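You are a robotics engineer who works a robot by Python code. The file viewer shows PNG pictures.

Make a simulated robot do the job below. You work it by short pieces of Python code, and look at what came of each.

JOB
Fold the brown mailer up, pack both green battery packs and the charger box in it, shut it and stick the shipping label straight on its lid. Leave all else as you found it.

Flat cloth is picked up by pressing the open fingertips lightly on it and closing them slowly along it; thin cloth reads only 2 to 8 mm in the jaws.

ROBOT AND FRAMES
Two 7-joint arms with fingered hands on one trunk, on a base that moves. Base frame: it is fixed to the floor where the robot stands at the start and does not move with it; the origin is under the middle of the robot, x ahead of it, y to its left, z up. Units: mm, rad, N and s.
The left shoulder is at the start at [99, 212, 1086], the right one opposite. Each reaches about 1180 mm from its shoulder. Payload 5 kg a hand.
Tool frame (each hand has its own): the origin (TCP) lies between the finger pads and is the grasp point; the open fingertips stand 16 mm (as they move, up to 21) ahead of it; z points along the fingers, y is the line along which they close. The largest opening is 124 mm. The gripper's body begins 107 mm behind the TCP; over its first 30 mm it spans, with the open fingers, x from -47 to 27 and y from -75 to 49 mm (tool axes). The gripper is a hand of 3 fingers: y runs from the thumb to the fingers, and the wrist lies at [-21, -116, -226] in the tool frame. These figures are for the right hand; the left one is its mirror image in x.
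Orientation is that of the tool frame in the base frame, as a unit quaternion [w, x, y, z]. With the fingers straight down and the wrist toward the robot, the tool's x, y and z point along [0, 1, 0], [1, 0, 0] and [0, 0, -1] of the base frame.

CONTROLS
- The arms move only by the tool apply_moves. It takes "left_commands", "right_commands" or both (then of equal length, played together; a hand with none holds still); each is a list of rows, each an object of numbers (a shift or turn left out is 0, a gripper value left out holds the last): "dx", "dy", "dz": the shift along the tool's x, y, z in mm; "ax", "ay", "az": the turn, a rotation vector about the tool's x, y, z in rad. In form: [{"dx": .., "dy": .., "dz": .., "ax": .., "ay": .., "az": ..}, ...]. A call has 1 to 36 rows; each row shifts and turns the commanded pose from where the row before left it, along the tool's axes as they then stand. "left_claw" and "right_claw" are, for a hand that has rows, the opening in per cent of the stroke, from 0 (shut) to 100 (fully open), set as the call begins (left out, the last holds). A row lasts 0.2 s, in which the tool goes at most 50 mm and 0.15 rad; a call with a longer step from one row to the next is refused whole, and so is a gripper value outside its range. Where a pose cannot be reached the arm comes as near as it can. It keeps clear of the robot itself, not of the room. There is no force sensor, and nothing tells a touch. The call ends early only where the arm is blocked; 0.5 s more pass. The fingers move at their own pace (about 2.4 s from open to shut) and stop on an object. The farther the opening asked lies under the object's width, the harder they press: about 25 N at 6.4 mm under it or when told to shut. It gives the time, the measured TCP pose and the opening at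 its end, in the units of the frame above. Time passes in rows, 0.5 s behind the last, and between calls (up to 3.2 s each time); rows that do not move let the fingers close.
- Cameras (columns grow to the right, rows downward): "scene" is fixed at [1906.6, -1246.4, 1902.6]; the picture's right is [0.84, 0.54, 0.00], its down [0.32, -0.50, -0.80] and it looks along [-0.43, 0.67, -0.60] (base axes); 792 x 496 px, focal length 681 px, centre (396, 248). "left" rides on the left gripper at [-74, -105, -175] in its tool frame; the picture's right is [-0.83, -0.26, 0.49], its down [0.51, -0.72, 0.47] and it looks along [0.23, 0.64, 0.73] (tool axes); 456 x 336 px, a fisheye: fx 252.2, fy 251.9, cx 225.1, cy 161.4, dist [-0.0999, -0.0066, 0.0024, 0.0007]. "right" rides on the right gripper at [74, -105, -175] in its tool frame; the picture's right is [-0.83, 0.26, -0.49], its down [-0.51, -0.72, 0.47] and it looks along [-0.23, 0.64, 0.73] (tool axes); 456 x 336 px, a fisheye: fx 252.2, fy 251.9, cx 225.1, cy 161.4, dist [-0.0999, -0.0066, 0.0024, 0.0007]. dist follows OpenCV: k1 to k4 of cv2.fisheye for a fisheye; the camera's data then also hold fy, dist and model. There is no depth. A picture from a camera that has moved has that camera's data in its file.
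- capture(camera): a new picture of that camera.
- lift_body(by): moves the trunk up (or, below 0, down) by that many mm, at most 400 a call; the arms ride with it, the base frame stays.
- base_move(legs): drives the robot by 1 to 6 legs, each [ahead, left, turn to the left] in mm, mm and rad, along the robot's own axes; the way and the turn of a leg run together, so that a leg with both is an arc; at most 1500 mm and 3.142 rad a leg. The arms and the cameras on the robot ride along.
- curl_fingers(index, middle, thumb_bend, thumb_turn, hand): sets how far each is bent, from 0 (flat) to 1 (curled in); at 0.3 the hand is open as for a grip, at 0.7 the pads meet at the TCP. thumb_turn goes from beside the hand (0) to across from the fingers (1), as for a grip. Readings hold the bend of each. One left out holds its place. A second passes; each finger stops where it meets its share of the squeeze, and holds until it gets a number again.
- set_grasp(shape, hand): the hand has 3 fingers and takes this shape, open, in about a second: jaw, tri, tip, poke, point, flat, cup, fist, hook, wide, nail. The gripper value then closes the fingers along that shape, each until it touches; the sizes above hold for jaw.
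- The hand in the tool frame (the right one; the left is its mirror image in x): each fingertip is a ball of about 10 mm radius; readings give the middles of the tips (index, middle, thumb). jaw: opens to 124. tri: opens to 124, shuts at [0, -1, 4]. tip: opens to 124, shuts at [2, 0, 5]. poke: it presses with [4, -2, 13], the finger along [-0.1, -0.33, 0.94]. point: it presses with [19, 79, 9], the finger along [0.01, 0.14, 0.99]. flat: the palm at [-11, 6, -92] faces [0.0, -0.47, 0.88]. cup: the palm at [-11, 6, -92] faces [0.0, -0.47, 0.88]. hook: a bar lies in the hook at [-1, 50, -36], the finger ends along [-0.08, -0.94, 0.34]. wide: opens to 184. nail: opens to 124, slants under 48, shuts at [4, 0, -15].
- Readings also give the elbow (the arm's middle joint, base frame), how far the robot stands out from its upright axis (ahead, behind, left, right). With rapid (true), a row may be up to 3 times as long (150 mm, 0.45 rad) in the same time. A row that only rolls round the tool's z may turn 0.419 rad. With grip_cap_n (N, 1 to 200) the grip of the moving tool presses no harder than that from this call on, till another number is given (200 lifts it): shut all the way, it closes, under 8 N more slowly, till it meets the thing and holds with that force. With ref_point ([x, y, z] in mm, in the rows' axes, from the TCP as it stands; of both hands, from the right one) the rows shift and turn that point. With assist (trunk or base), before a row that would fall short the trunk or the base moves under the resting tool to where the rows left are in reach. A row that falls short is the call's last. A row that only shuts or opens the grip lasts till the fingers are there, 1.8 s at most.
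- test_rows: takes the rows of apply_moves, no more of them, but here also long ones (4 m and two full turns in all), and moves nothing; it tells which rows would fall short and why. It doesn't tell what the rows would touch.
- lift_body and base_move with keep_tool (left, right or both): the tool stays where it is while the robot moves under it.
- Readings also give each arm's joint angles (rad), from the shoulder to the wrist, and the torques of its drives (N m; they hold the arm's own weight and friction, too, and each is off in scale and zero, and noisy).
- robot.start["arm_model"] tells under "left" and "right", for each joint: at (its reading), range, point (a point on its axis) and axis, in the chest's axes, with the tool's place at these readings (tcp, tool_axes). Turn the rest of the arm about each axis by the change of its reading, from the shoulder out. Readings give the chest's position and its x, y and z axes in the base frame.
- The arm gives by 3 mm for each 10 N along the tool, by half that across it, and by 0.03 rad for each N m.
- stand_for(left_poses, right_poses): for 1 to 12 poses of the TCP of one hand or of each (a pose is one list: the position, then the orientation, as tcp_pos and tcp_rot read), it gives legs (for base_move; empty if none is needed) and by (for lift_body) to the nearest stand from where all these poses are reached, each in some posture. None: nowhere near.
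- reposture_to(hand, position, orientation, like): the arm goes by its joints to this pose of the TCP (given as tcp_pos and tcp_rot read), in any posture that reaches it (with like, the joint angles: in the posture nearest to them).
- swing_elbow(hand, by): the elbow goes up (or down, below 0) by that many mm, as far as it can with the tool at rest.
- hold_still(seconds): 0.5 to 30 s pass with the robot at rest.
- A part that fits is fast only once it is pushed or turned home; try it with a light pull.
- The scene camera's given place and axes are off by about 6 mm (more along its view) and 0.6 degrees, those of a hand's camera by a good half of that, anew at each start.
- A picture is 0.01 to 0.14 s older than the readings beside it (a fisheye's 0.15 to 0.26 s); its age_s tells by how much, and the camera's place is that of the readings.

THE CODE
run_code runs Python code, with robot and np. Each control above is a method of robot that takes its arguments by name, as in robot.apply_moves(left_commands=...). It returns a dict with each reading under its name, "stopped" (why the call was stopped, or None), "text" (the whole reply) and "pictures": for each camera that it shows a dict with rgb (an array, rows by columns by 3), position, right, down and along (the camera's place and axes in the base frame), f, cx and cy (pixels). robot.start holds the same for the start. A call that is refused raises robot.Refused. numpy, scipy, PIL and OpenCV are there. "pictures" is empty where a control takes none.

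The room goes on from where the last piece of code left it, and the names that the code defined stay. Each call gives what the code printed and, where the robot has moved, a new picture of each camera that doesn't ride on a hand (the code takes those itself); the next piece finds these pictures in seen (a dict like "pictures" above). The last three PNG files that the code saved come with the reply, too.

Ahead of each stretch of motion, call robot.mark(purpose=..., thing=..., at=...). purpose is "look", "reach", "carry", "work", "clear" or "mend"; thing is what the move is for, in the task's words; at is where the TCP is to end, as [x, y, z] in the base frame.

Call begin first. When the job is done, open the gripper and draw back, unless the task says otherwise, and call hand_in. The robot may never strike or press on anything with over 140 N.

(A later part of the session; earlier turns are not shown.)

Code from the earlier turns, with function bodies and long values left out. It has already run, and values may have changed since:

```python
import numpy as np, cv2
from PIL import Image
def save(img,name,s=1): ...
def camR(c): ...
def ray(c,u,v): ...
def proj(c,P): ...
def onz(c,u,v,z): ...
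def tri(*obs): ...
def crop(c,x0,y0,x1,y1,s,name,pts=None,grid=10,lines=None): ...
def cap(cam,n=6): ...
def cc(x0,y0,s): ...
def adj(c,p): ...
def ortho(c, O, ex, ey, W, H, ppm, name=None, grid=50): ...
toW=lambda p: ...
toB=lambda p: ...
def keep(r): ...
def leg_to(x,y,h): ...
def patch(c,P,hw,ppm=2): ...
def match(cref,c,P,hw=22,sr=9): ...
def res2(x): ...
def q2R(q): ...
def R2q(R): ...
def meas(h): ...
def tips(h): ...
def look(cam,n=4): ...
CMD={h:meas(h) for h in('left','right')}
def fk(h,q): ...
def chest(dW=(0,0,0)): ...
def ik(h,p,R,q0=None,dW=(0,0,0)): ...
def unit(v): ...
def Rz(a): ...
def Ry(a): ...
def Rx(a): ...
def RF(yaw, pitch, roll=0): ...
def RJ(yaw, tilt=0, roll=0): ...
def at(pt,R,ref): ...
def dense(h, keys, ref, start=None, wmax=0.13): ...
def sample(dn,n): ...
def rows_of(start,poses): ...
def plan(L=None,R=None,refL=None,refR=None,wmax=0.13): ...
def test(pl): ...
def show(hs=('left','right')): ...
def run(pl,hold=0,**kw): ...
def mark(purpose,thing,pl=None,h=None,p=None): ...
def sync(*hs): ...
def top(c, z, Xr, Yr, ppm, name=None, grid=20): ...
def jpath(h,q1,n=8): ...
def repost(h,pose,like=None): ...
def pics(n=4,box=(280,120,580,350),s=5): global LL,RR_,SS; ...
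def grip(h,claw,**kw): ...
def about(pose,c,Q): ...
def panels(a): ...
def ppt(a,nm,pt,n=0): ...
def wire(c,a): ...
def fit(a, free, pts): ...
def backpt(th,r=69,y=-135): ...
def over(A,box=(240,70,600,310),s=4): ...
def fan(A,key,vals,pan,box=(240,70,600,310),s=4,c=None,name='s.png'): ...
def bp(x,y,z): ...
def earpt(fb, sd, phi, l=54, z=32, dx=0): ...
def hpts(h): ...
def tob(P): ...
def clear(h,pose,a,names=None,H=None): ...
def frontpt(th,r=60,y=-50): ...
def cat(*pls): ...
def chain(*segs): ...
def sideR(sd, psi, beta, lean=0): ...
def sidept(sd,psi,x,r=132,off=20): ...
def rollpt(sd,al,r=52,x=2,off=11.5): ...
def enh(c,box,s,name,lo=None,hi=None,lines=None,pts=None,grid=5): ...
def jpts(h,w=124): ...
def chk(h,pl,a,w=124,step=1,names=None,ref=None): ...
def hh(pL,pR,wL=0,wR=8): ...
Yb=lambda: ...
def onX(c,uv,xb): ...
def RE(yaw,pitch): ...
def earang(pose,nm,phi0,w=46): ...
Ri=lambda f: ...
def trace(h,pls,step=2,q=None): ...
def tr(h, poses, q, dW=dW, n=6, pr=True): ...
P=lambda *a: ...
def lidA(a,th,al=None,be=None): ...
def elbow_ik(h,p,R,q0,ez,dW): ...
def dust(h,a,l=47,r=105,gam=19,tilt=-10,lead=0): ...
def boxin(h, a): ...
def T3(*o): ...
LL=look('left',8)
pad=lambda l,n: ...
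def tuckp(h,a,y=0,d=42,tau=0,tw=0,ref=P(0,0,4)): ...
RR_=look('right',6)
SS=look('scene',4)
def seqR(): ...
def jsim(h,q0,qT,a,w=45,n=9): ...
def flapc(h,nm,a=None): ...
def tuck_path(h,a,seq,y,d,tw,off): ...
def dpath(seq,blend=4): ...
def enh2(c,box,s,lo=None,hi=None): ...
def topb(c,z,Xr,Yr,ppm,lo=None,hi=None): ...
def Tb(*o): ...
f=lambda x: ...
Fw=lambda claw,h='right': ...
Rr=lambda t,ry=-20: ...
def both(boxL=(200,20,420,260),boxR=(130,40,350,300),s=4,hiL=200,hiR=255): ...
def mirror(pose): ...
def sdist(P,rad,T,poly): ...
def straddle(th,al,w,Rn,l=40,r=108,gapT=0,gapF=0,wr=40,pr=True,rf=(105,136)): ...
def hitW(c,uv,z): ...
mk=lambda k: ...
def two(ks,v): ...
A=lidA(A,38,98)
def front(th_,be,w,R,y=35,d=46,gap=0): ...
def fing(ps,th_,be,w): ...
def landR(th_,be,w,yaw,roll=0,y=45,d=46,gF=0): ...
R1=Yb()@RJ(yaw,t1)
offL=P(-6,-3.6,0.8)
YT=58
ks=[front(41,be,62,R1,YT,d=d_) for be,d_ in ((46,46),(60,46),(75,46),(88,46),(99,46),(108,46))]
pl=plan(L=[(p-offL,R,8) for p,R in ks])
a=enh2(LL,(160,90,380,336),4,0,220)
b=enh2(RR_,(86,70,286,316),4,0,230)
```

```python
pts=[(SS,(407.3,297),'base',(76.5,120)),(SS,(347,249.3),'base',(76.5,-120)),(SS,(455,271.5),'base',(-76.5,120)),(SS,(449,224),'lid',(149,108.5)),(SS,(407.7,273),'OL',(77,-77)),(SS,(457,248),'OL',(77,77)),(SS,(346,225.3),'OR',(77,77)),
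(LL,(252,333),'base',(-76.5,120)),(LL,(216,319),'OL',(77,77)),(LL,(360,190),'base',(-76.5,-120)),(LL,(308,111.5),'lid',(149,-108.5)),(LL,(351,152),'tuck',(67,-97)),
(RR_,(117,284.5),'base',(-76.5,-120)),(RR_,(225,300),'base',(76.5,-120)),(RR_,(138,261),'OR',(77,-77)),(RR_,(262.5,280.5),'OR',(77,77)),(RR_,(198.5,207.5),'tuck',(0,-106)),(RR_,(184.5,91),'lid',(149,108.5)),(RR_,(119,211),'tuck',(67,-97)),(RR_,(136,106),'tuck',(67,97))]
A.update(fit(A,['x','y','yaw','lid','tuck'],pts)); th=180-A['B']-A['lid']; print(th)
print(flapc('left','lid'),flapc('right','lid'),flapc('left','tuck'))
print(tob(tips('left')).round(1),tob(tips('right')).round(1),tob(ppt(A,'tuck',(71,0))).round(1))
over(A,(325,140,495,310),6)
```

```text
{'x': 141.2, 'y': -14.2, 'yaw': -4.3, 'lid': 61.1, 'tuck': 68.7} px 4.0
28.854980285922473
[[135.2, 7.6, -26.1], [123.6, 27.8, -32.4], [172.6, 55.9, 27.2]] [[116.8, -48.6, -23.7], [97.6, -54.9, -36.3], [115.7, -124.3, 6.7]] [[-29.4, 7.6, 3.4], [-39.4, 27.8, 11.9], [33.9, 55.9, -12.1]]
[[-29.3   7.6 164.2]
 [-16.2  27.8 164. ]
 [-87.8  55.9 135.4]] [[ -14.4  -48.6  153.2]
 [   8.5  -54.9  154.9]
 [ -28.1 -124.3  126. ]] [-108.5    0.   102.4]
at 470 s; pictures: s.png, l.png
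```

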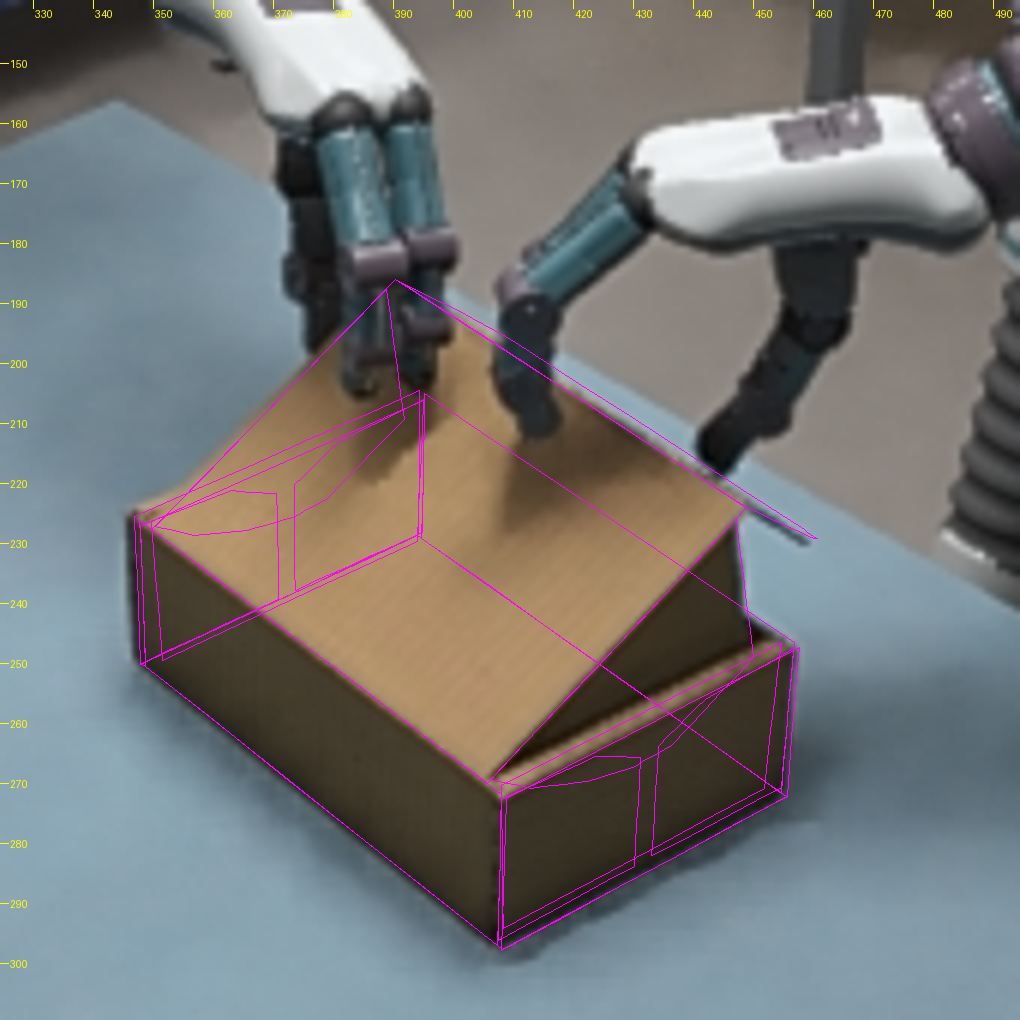

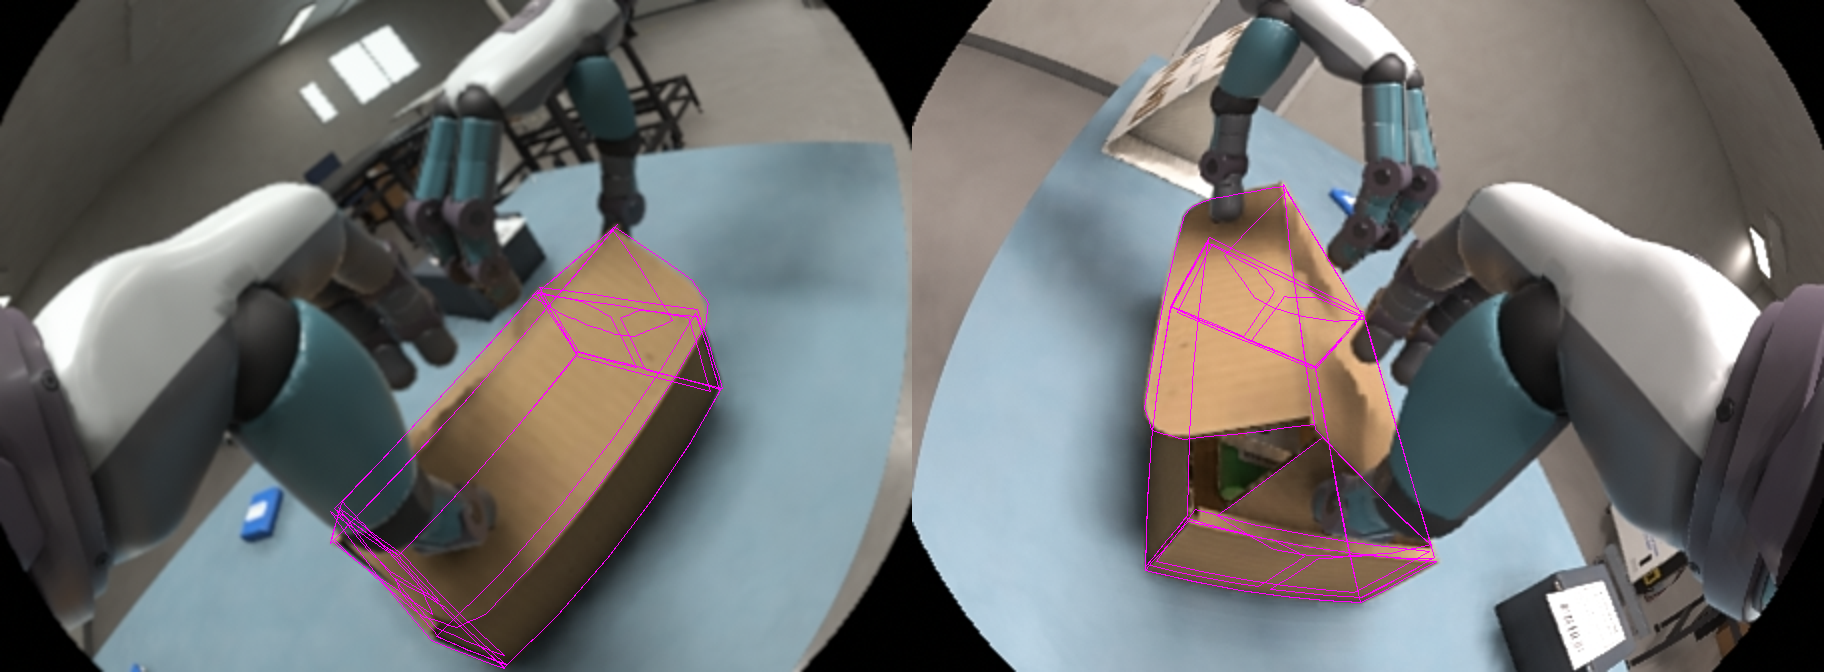

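```python
offR=P(1,0,3)
Rb=Yb()@Ry(4)@RJ(86,8); wB=112
Pj,rad=jpts('right',wB)
pb=at(bp(88.5,58,66),Rb,Pj[0]); print(tob(pb[0]+Pj[[0,4,8]]@Rb.T).round(1))
kr=[(bp(15,-80,150),None,20),(bp(85,-45,122)-offR,Yb()@Ry(2)@RJ(80,10),30),(pb[0]+Yb()@P(14,-4,22)-offR,Rb,22),(pb[0]+Yb()@P(8,0,0)-offR,Rb,14),(pb[0]-offR,Rb,5)]
pl=plan(R=kr); chk('right',pl,A,wB); print([hh(meas('left'),b,62,wB)[0] for b in pl['right']]); test(pl); trace('right',pl['right'],3)
```

```text
[[ 88.5  58.   66. ]
 [113.4  56.3  64.3]
 [ 87.2 -73.4  50.2]]
[ -2. -85. 148.] [('DR', 23, 8), ('lid', 24, 8), ('OR', 40, 8)] low 112
[ 17. -79. 150.] [('lid', 19, 8), ('DR', 19, 8), ('OR', 40, 8)] low 114
[ 43. -69. 143.] [('lid', 16, 8), ('DR', 16, 8), ('OR', 35, 8)] low 112
[ 66. -57. 132.] [('lid', 14, 8), ('DR', 14, 8), ('OR', 27, 8)] low 104
[ 86. -44. 117.] [('lid', 13, 8), ('DR', 13, 8), ('B', 17, 8)] low 94
[ 96. -31. 105.] [('B', 8, 8), ('lid', 8, 8), ('DR', 13, 8)] low 82
[104. -18.  90.] [('B', 9, 8), ('lid', 9, 8), ('DR', 23, 8)] low 69
[105. -11.  74.] [('B', 12, 8), ('lid', 13, 0), ('DR', 26, 9)] low 53
[102.  -9.  61.] [('B', 8, 9), ('lid', 8, 9), ('DR', 23, 9)] low 41
[96. -8. 58.] [('B', 2, 9), ('lid', 2, 9), ('DR', 20, 9)] low 37
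[92. -9. 58.] [('B', -3, 9), ('lid', -3, 9), ('DR', 17, 9)] low 37
[22, 34, 49, 64, 81, 90, 93, 95, 92, 87, 82]
11 rows: every row is in reach
right fingertips at the last pose, as now bent (base frame): [[1207.0, -179.0, 910.0], [1198.0, -201.0, 909.0], [1129.0, -154.0, 901.0]]
[ -2. -85. 148.] [ 1.8  0.8 -2.2  2.   1.1 -0.   0.2] 0.0 elbow [-109. -617.  538.] wrist [  73. -280.  316.]
[ 66. -57. 132.] [ 2.   0.5 -2.6  1.7  0.8  0.3  0.9] 0.0 elbow [ -20. -469.  648.] wrist [ 177. -241.  324.]
[104. -18.  90.] [ 1.9  0.3 -2.6  1.5  0.4  0.5  1.3] 0.0 elbow [  17. -390.  613.] wrist [ 251. -190.  295.]
[96. -8. 58.] [ 1.9  0.2 -2.6  1.4  0.4  0.5  1.3] 0.0 elbow [  24. -378.  588.] wrist [ 251. -178.  264.]
at 470 s; pictures: scene
```

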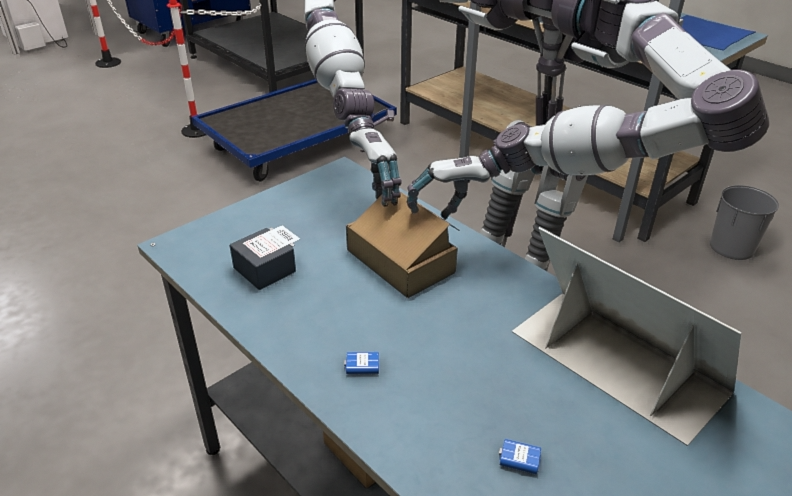

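```python
Rb=Yb()@Ry(3)@RJ(88,13)
pb=at(bp(88,58,66),Rb,Pj[0]); print(tob(pb[0]+Pj[[0,4,8]]@Rb.T).round(1))
kr=[(bp(22,-82,152),None,20),(bp(90,-48,124)-offR,Yb()@Ry(1)@RJ(80,14),32),(pb[0]+Yb()@P(15,-5,24)-offR,Rb,24),(pb[0]+Yb()@P(8,0,0)-offR,Rb,14),(pb[0]-offR,Rb,5)]
pl=plan(R=kr); chk('right',pl,A,wB,2)
mark('reach','back wall of the mailer',pl)
run(pl,right_claw=90)
print(tob(tips('left')).round(1),tob(tips('right')).round(1))
pics(); over(A,(325,140,495,310),6)
```

```text
[[ 88.   58.   66. ]
 [113.   57.1  64.7]
 [ 91.1 -71.4  38.5]]
[ -2. -86. 149.] [('DR', 24, 8), ('lid', 25, 8), ('OR', 41, 8)] low 113
[ 44. -75. 147.] [('lid', 21, 8), ('DR', 21, 8), ('OR', 38, 8)] low 114
[ 91. -46. 119.] [('lid', 13, 8), ('DR', 13, 8), ('B', 14, 8)] low 91
[107. -18.  86.] [('B', 14, 8), ('lid', 15, 8), ('DR', 25, 9)] low 59
[104.  -8.  56.] [('B', 10, 0), ('lid', 12, 0), ('DR', 25, 10)] low 29
[93. -8. 52.] [('B', -1, 0), ('lid', 5, 9), ('DR', 17, 10)] low 26
t 472.3 rows 11
right tcp [235.9 -28.6  55.1] off [2.4 0.2 2.9] rot mrad [ 2.8  5.  -4.1] ref off [2.4 0.2 2.9] w 111.9 [0.34, 0.34, 0.34, 0.98]
   tips [[235.8, 35.6, 64.8], [260.1, 33.7, 63.6], [228.5, -91.7, 35.0]] elbow [  16. -417.  549.] q [1.801, 0.346, -2.424, 1.408, 0.246, 0.469, 1.271]
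[[-30.    8.1 165.1]
 [-16.9  28.3 164.9]
 [-89.   57.1 136. ]] [[ 90.6  56.7  64.8]
 [115.   56.6  63.6]
 [ 93.  -70.7  35. ]]
at 472 s; pictures: scene, s.png, l.png
```

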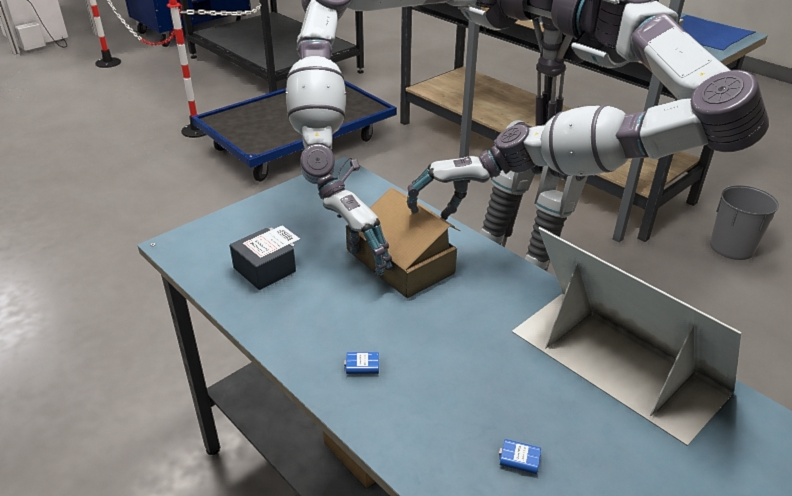

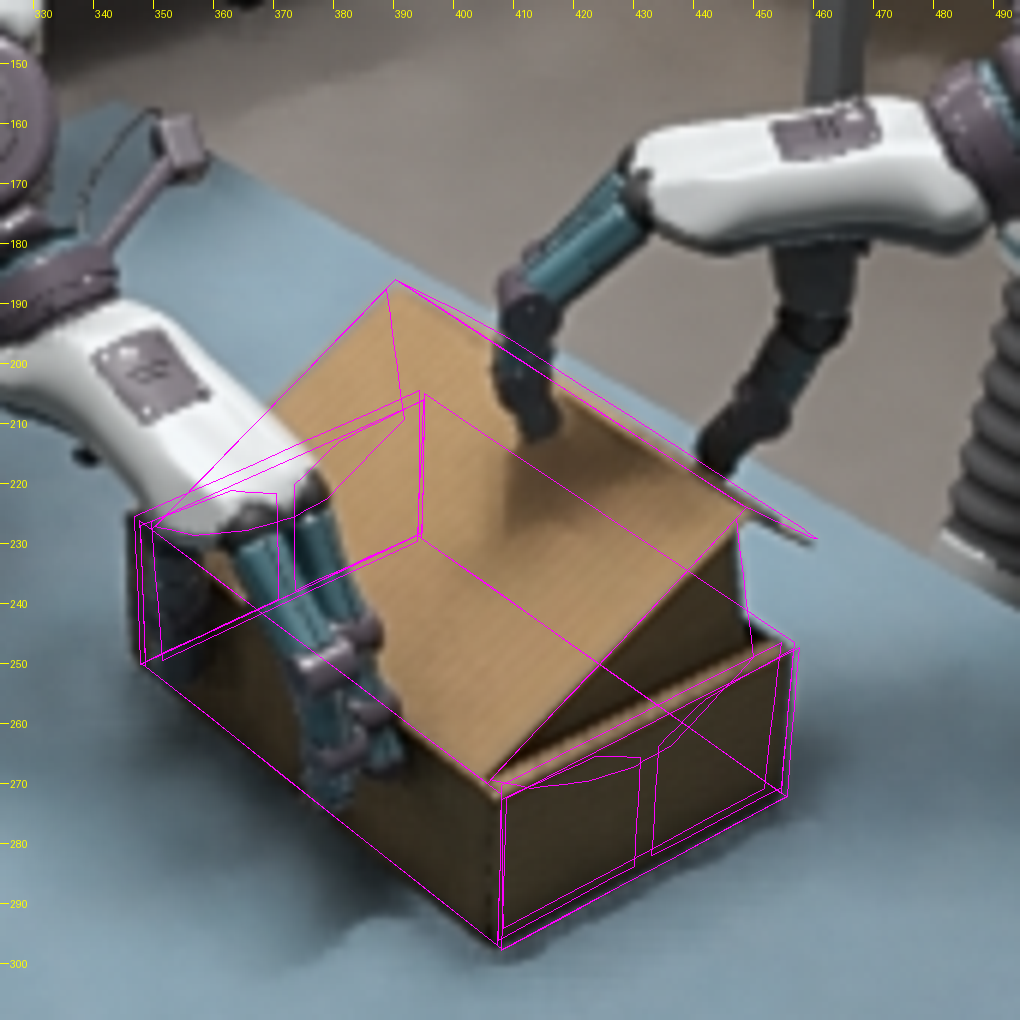

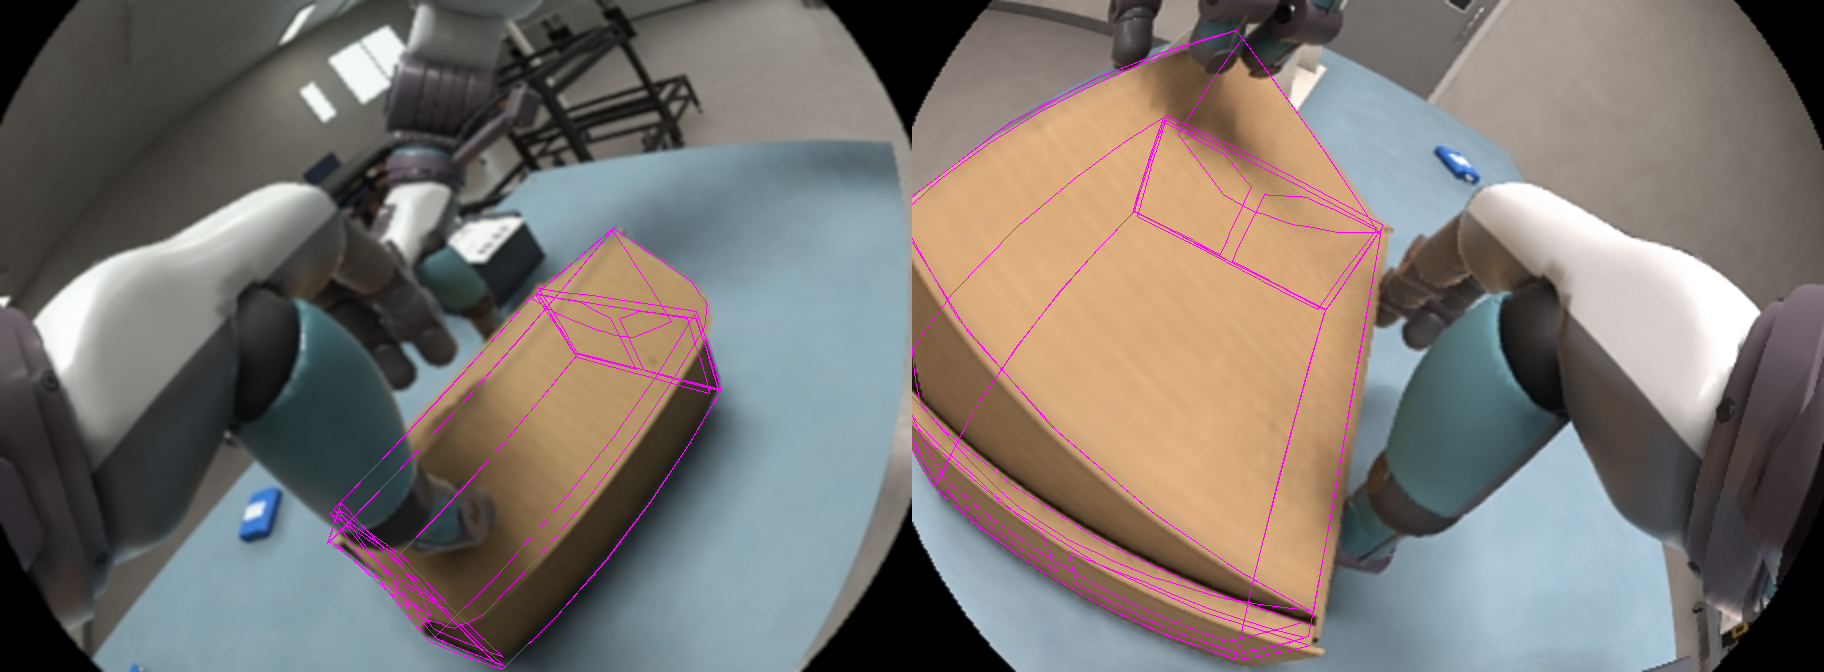

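```python
A['x']+=2.5   # the box will come up against the stop
offL=P(-4,-3.2,1.2); YT=52; yaw=-33
print(landR(32,108,62,yaw,y=YT,d=36),landR(22,106,62,yaw,y=YT,d=36))
ks=[front(30.5,81,62,Yb()@RJ(yaw,19),YT+2,d=34,gap=1),front(33,93,62,Yb()@RJ(yaw,15),YT,d=35,gap=1)]
for ps,(t_,b_) in zip(ks,((30.5,81),(33,93))): print(tob(ps[0]).round(),fing(ps,t_,b_,62).round().tolist())
pl=plan(L=[(p-offL,R,5) for p,R in ks]); print([hh(a,CMD['right'],62,112)[0] for a in pl['left']])
mark('work','tuck flap of the mailer',pl,'left')
run(pl)
print(tob(tips('left')).round(1),tob(tips('right')).round(1))
pics(); A=lidA(A,33,88,93); over(A,(325,140,495,310),6)
```

```text
13.847360834946548 21.05327426883468
[-51.  33. 148.] [[126.0, 4.0, -20.0], [114.0, 25.0, -27.0]]
[-44.  31. 145.] [[117.0, 1.0, -14.0], [106.0, 22.0, -21.0]]
[75, 71, 65, 59]
t 473.6 rows 4
left tcp [101.9  18.3 145. ] off [-4.6 -4.6  0.8] rot mrad [2.  5.1 3.5] ref off [-4.6 -4.6  0.8] w 63.4 [0.5, 0.5, 0.49, 1.0]
   tips [[128.3, -12.3, 150.3], [142.8, 6.9, 150.2], [67.6, 45.0, 128.7]] elbow [-118.  518.  542.] q [1.81, 0.941, -2.222, 2.269, 0.178, -0.663, 1.489]
[[-15.5   0.8 150.3]
 [ -2.4  21.  150.2]
 [-80.3  53.3 128.7]] [[ 88.4  56.6  64.6]
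 [112.8  56.5  63.4]
 [ 90.  -71.7  36. ]]
at 474 s; pictures: scene, s.png, l.png
```

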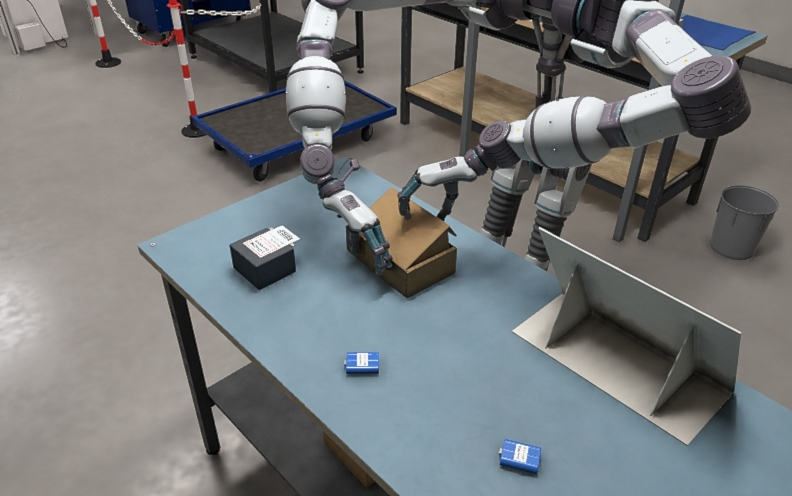

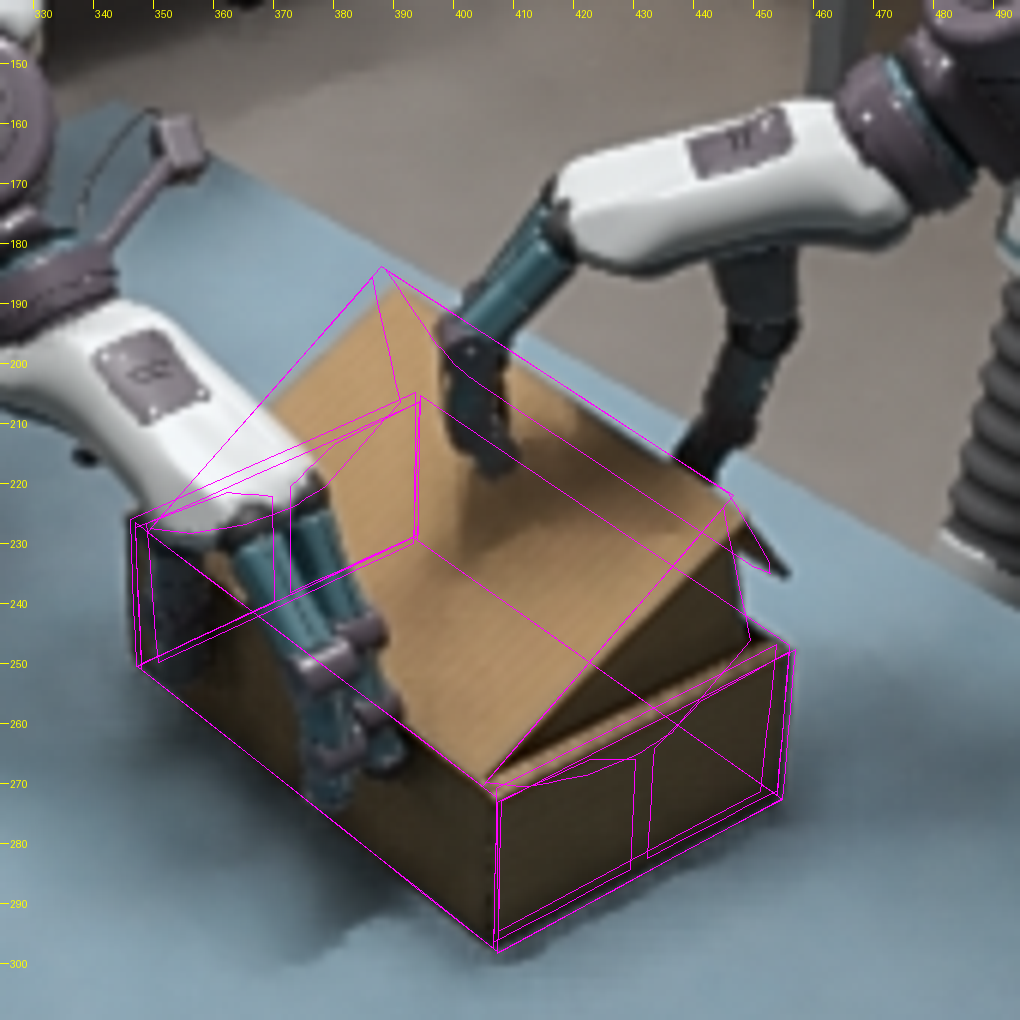

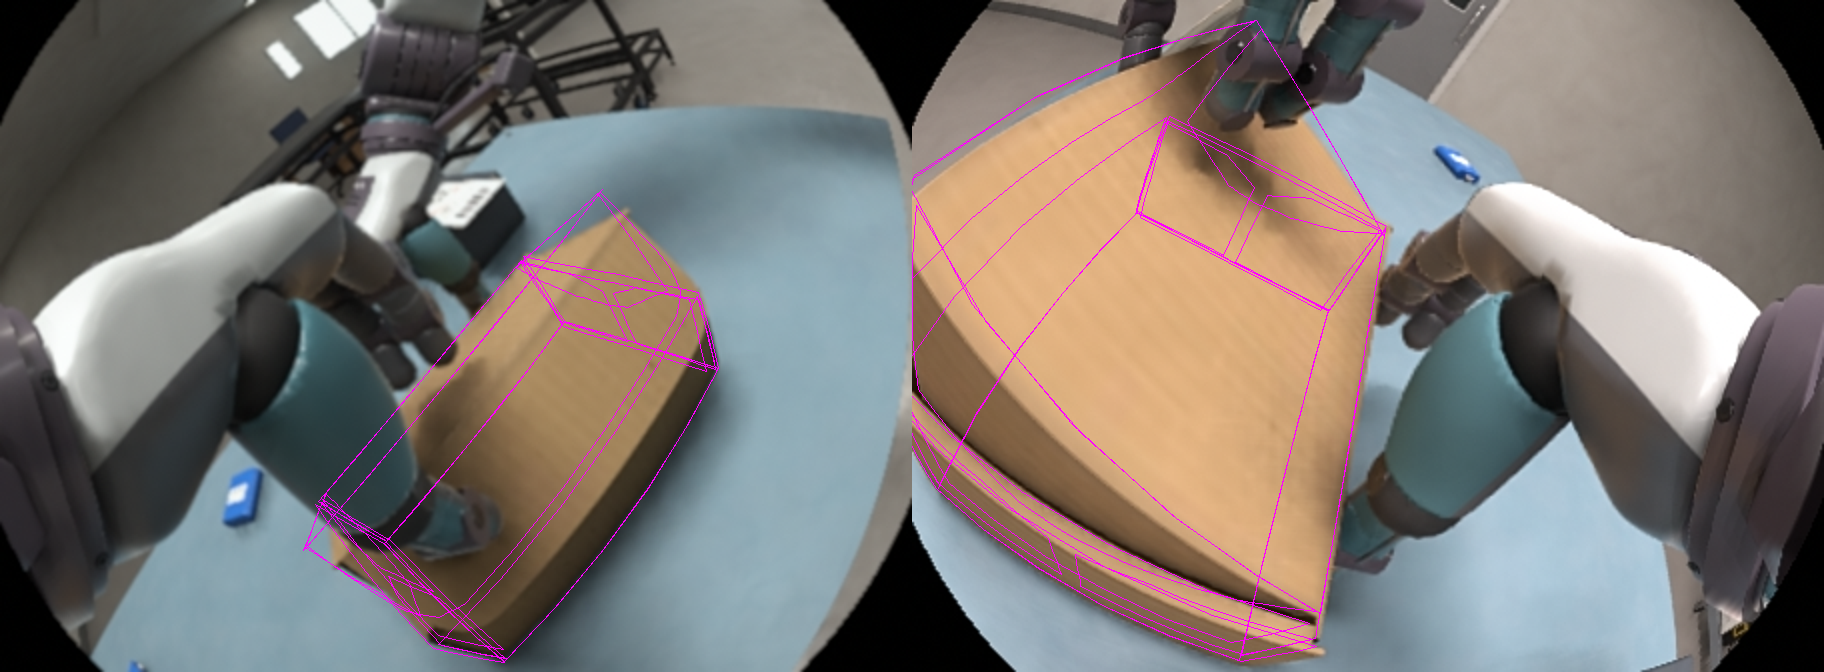

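```python
a=enh2(LL,(150,90,380,336),4,0,220); b=enh2(SS,(410,190,480,280),11,0,200)
h=max(a.shape[0],b.shape[0]); f=lambda x:np.pad(x,((0,h-x.shape[0]),(0,0),(0,0)))
Image.fromarray(np.hstack([f(a),f(b)])).save('l.png')
```

```text
at 474 s; pictures: l.png
```

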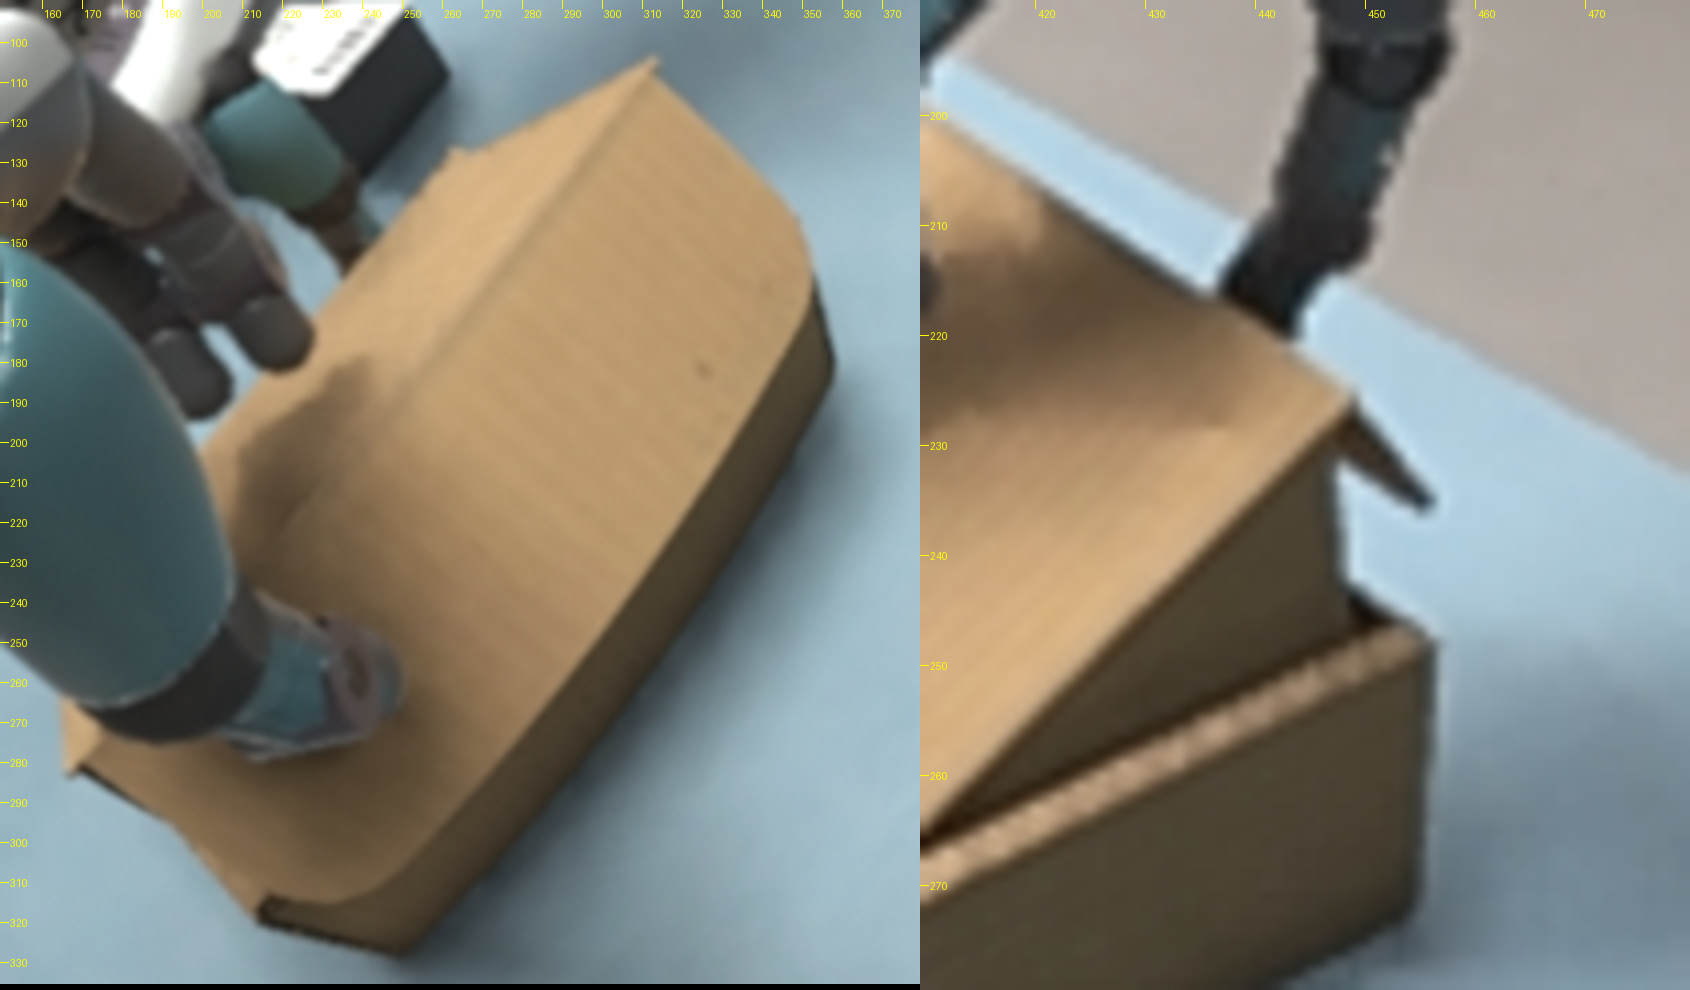

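```python
pts=[(SS,(407.3,297),'base',(76.5,120)),(SS,(454.8,272),'base',(-76.5,120)),(SS,(449.3,225.8),'lid',(149,108.5)),(SS,(407.7,273),'OL',(77,-77)),(SS,(456.7,248),'OL',(77,77)),(SS,(456,235.5),'tuck',(68,96)),
(LL,(250,329),'base',(-76.5,120)),(LL,(213.5,320),'OL',(77,77)),(LL,(358.5,181),'base',(-76.5,-120)),(LL,(313,105),'lid',(149,-108.5)),(LL,(166.5,283),'lid',(149,108.5)),(LL,(351.5,152),'tuck',(66,-98)),(LL,(241,312),'tuck',(67,97))]
A.update(fit(A,['x','y','yaw','lid','tuck','F'],pts)); th=180-A['B']-A['lid']; print(th)
print(flapc('left','lid'),flapc('left','tuck'))
print(tob(tips('left')).round(1),tob(tips('right')).round(1),tob(ppt(A,'tuck',(71,0))).round(1),tob(ppt(A,'F',(77,0))).round(1))
for t_ in (26,28,30,32):
    print(t_,[tob(ppt(lidA(A,t_,88,be),'tuck',(71,0))).round()[[0,2]].tolist() for be in (85,90,95,100,105)])
over(A,(325,140,495,310),6)
```

```text
{'x': 146.1, 'y': -16.9, 'yaw': -4.2, 'lid': 63.6, 'tuck': 79.8, 'F': 89.4} px 3.4
26.419584501659244
[[117.8, 3.4, -24.5], [105.9, 23.6, -30.2], [166.1, 56.1, 23.6]] [[-29.6, 3.4, 26.4], [-37.3, 23.6, 37.0], [26.3, 56.1, -12.6]]
[[-18.1   3.4 150.3]
 [ -4.9  23.6 150.2]
 [-82.7  56.1 128.7]] [[ 86.   58.9  64.6]
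 [110.4  58.8  63.4]
 [ 87.2 -69.3  36. ]] [-99.3   0.   85.3] [-77.3  -0.   76.5]
26 [[-94.0, 80.0], [-89.0, 78.0], [-83.0, 75.0], [-77.0, 73.0], [-71.0, 72.0]]
28 [[-94.0, 86.0], [-88.0, 83.0], [-83.0, 81.0], [-77.0, 78.0], [-71.0, 77.0]]
30 [[-93.0, 92.0], [-88.0, 89.0], [-83.0, 86.0], [-77.0, 84.0], [-71.0, 82.0]]
32 [[-93.0, 98.0], [-87.0, 95.0], [-82.0, 92.0], [-76.0, 89.0], [-71.0, 87.0]]
at 474 s; pictures: s.png, l.png
```

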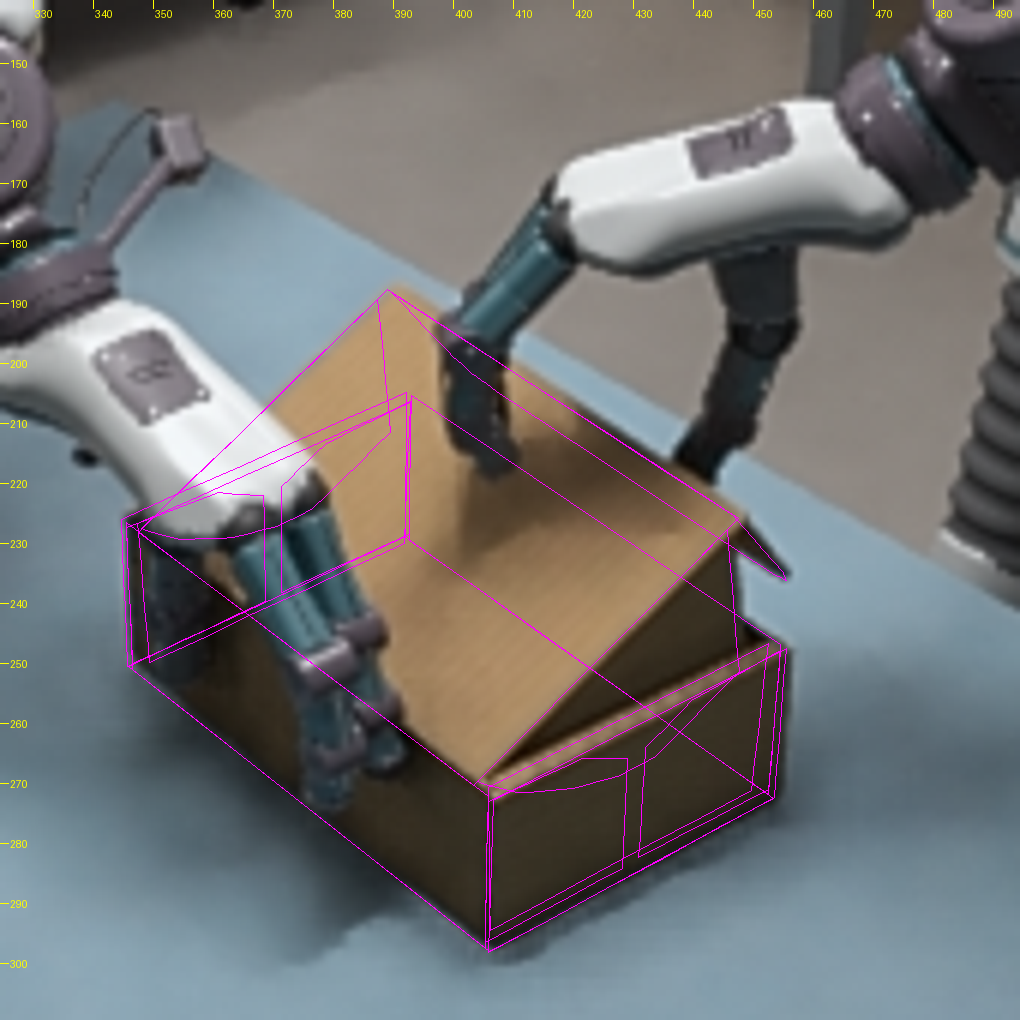

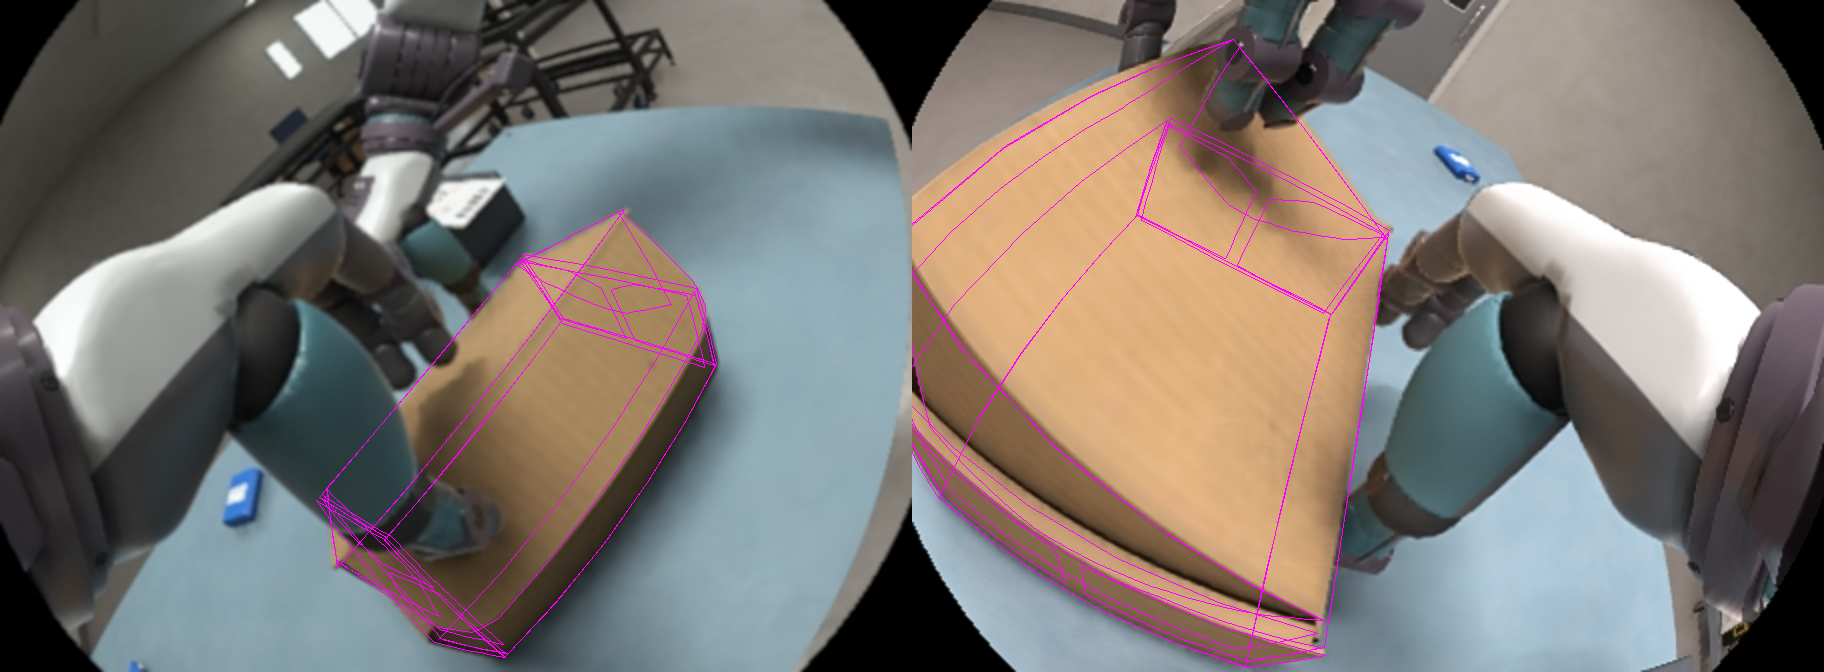

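```python
A.update(x=145,y=-15.5); A=lidA(A,27.8,88,81)
c0,R0_=CMD['left']
pl=plan(L=[(c0+Yb()@P(5.5,0,6),None,4),(c0+Yb()@P(12.5,0,11),None,4)])
mark('work','tuck flap of the mailer',pl,'left')
run(pl)
print(tob(tips('left')).round(1),tob(tips('right')).round(1))
pics(); A=lidA(A,33,88,98); over(A,(325,140,495,310),6)
a=enh2(LL,(150,90,380,336),4,0,220); b=enh2(SS,(410,190,480,280),11,0,200)
h=max(a.shape[0],b.shape[0]); f=lambda x:np.pad(x,((0,h-x.shape[0]),(0,0),(0,0)))
Image.fromarray(np.hstack([f(a),f(b)])).save('z.png')
```

```text
t 474.9 rows 5
left tcp [112.8  18.  157.7] off [-6.2 -4.   2.5] rot mrad [3.9 4.7 3.7] ref off [-6.2 -4.   2.5] w 60.2 [0.5, 0.5, 0.5, 1.0]
   tips [[139.1, -12.6, 162.9], [153.7, 6.6, 162.9], [81.7, 41.0, 143.9]] elbow [-118.  512.  552.] q [1.843, 0.934, -2.222, 2.253, 0.229, -0.644, 1.468]
[[ -6.1   2.4 162.9]
 [  7.   22.7 162.9]
 [-67.2  51.8 143.9]] [[ 86.2  61.5  66.9]
 [111.5  57.7  63.9]
 [ 88.4 -70.3  36.5]]
at 475 s; pictures: scene, s.png, l.png, z.png
```

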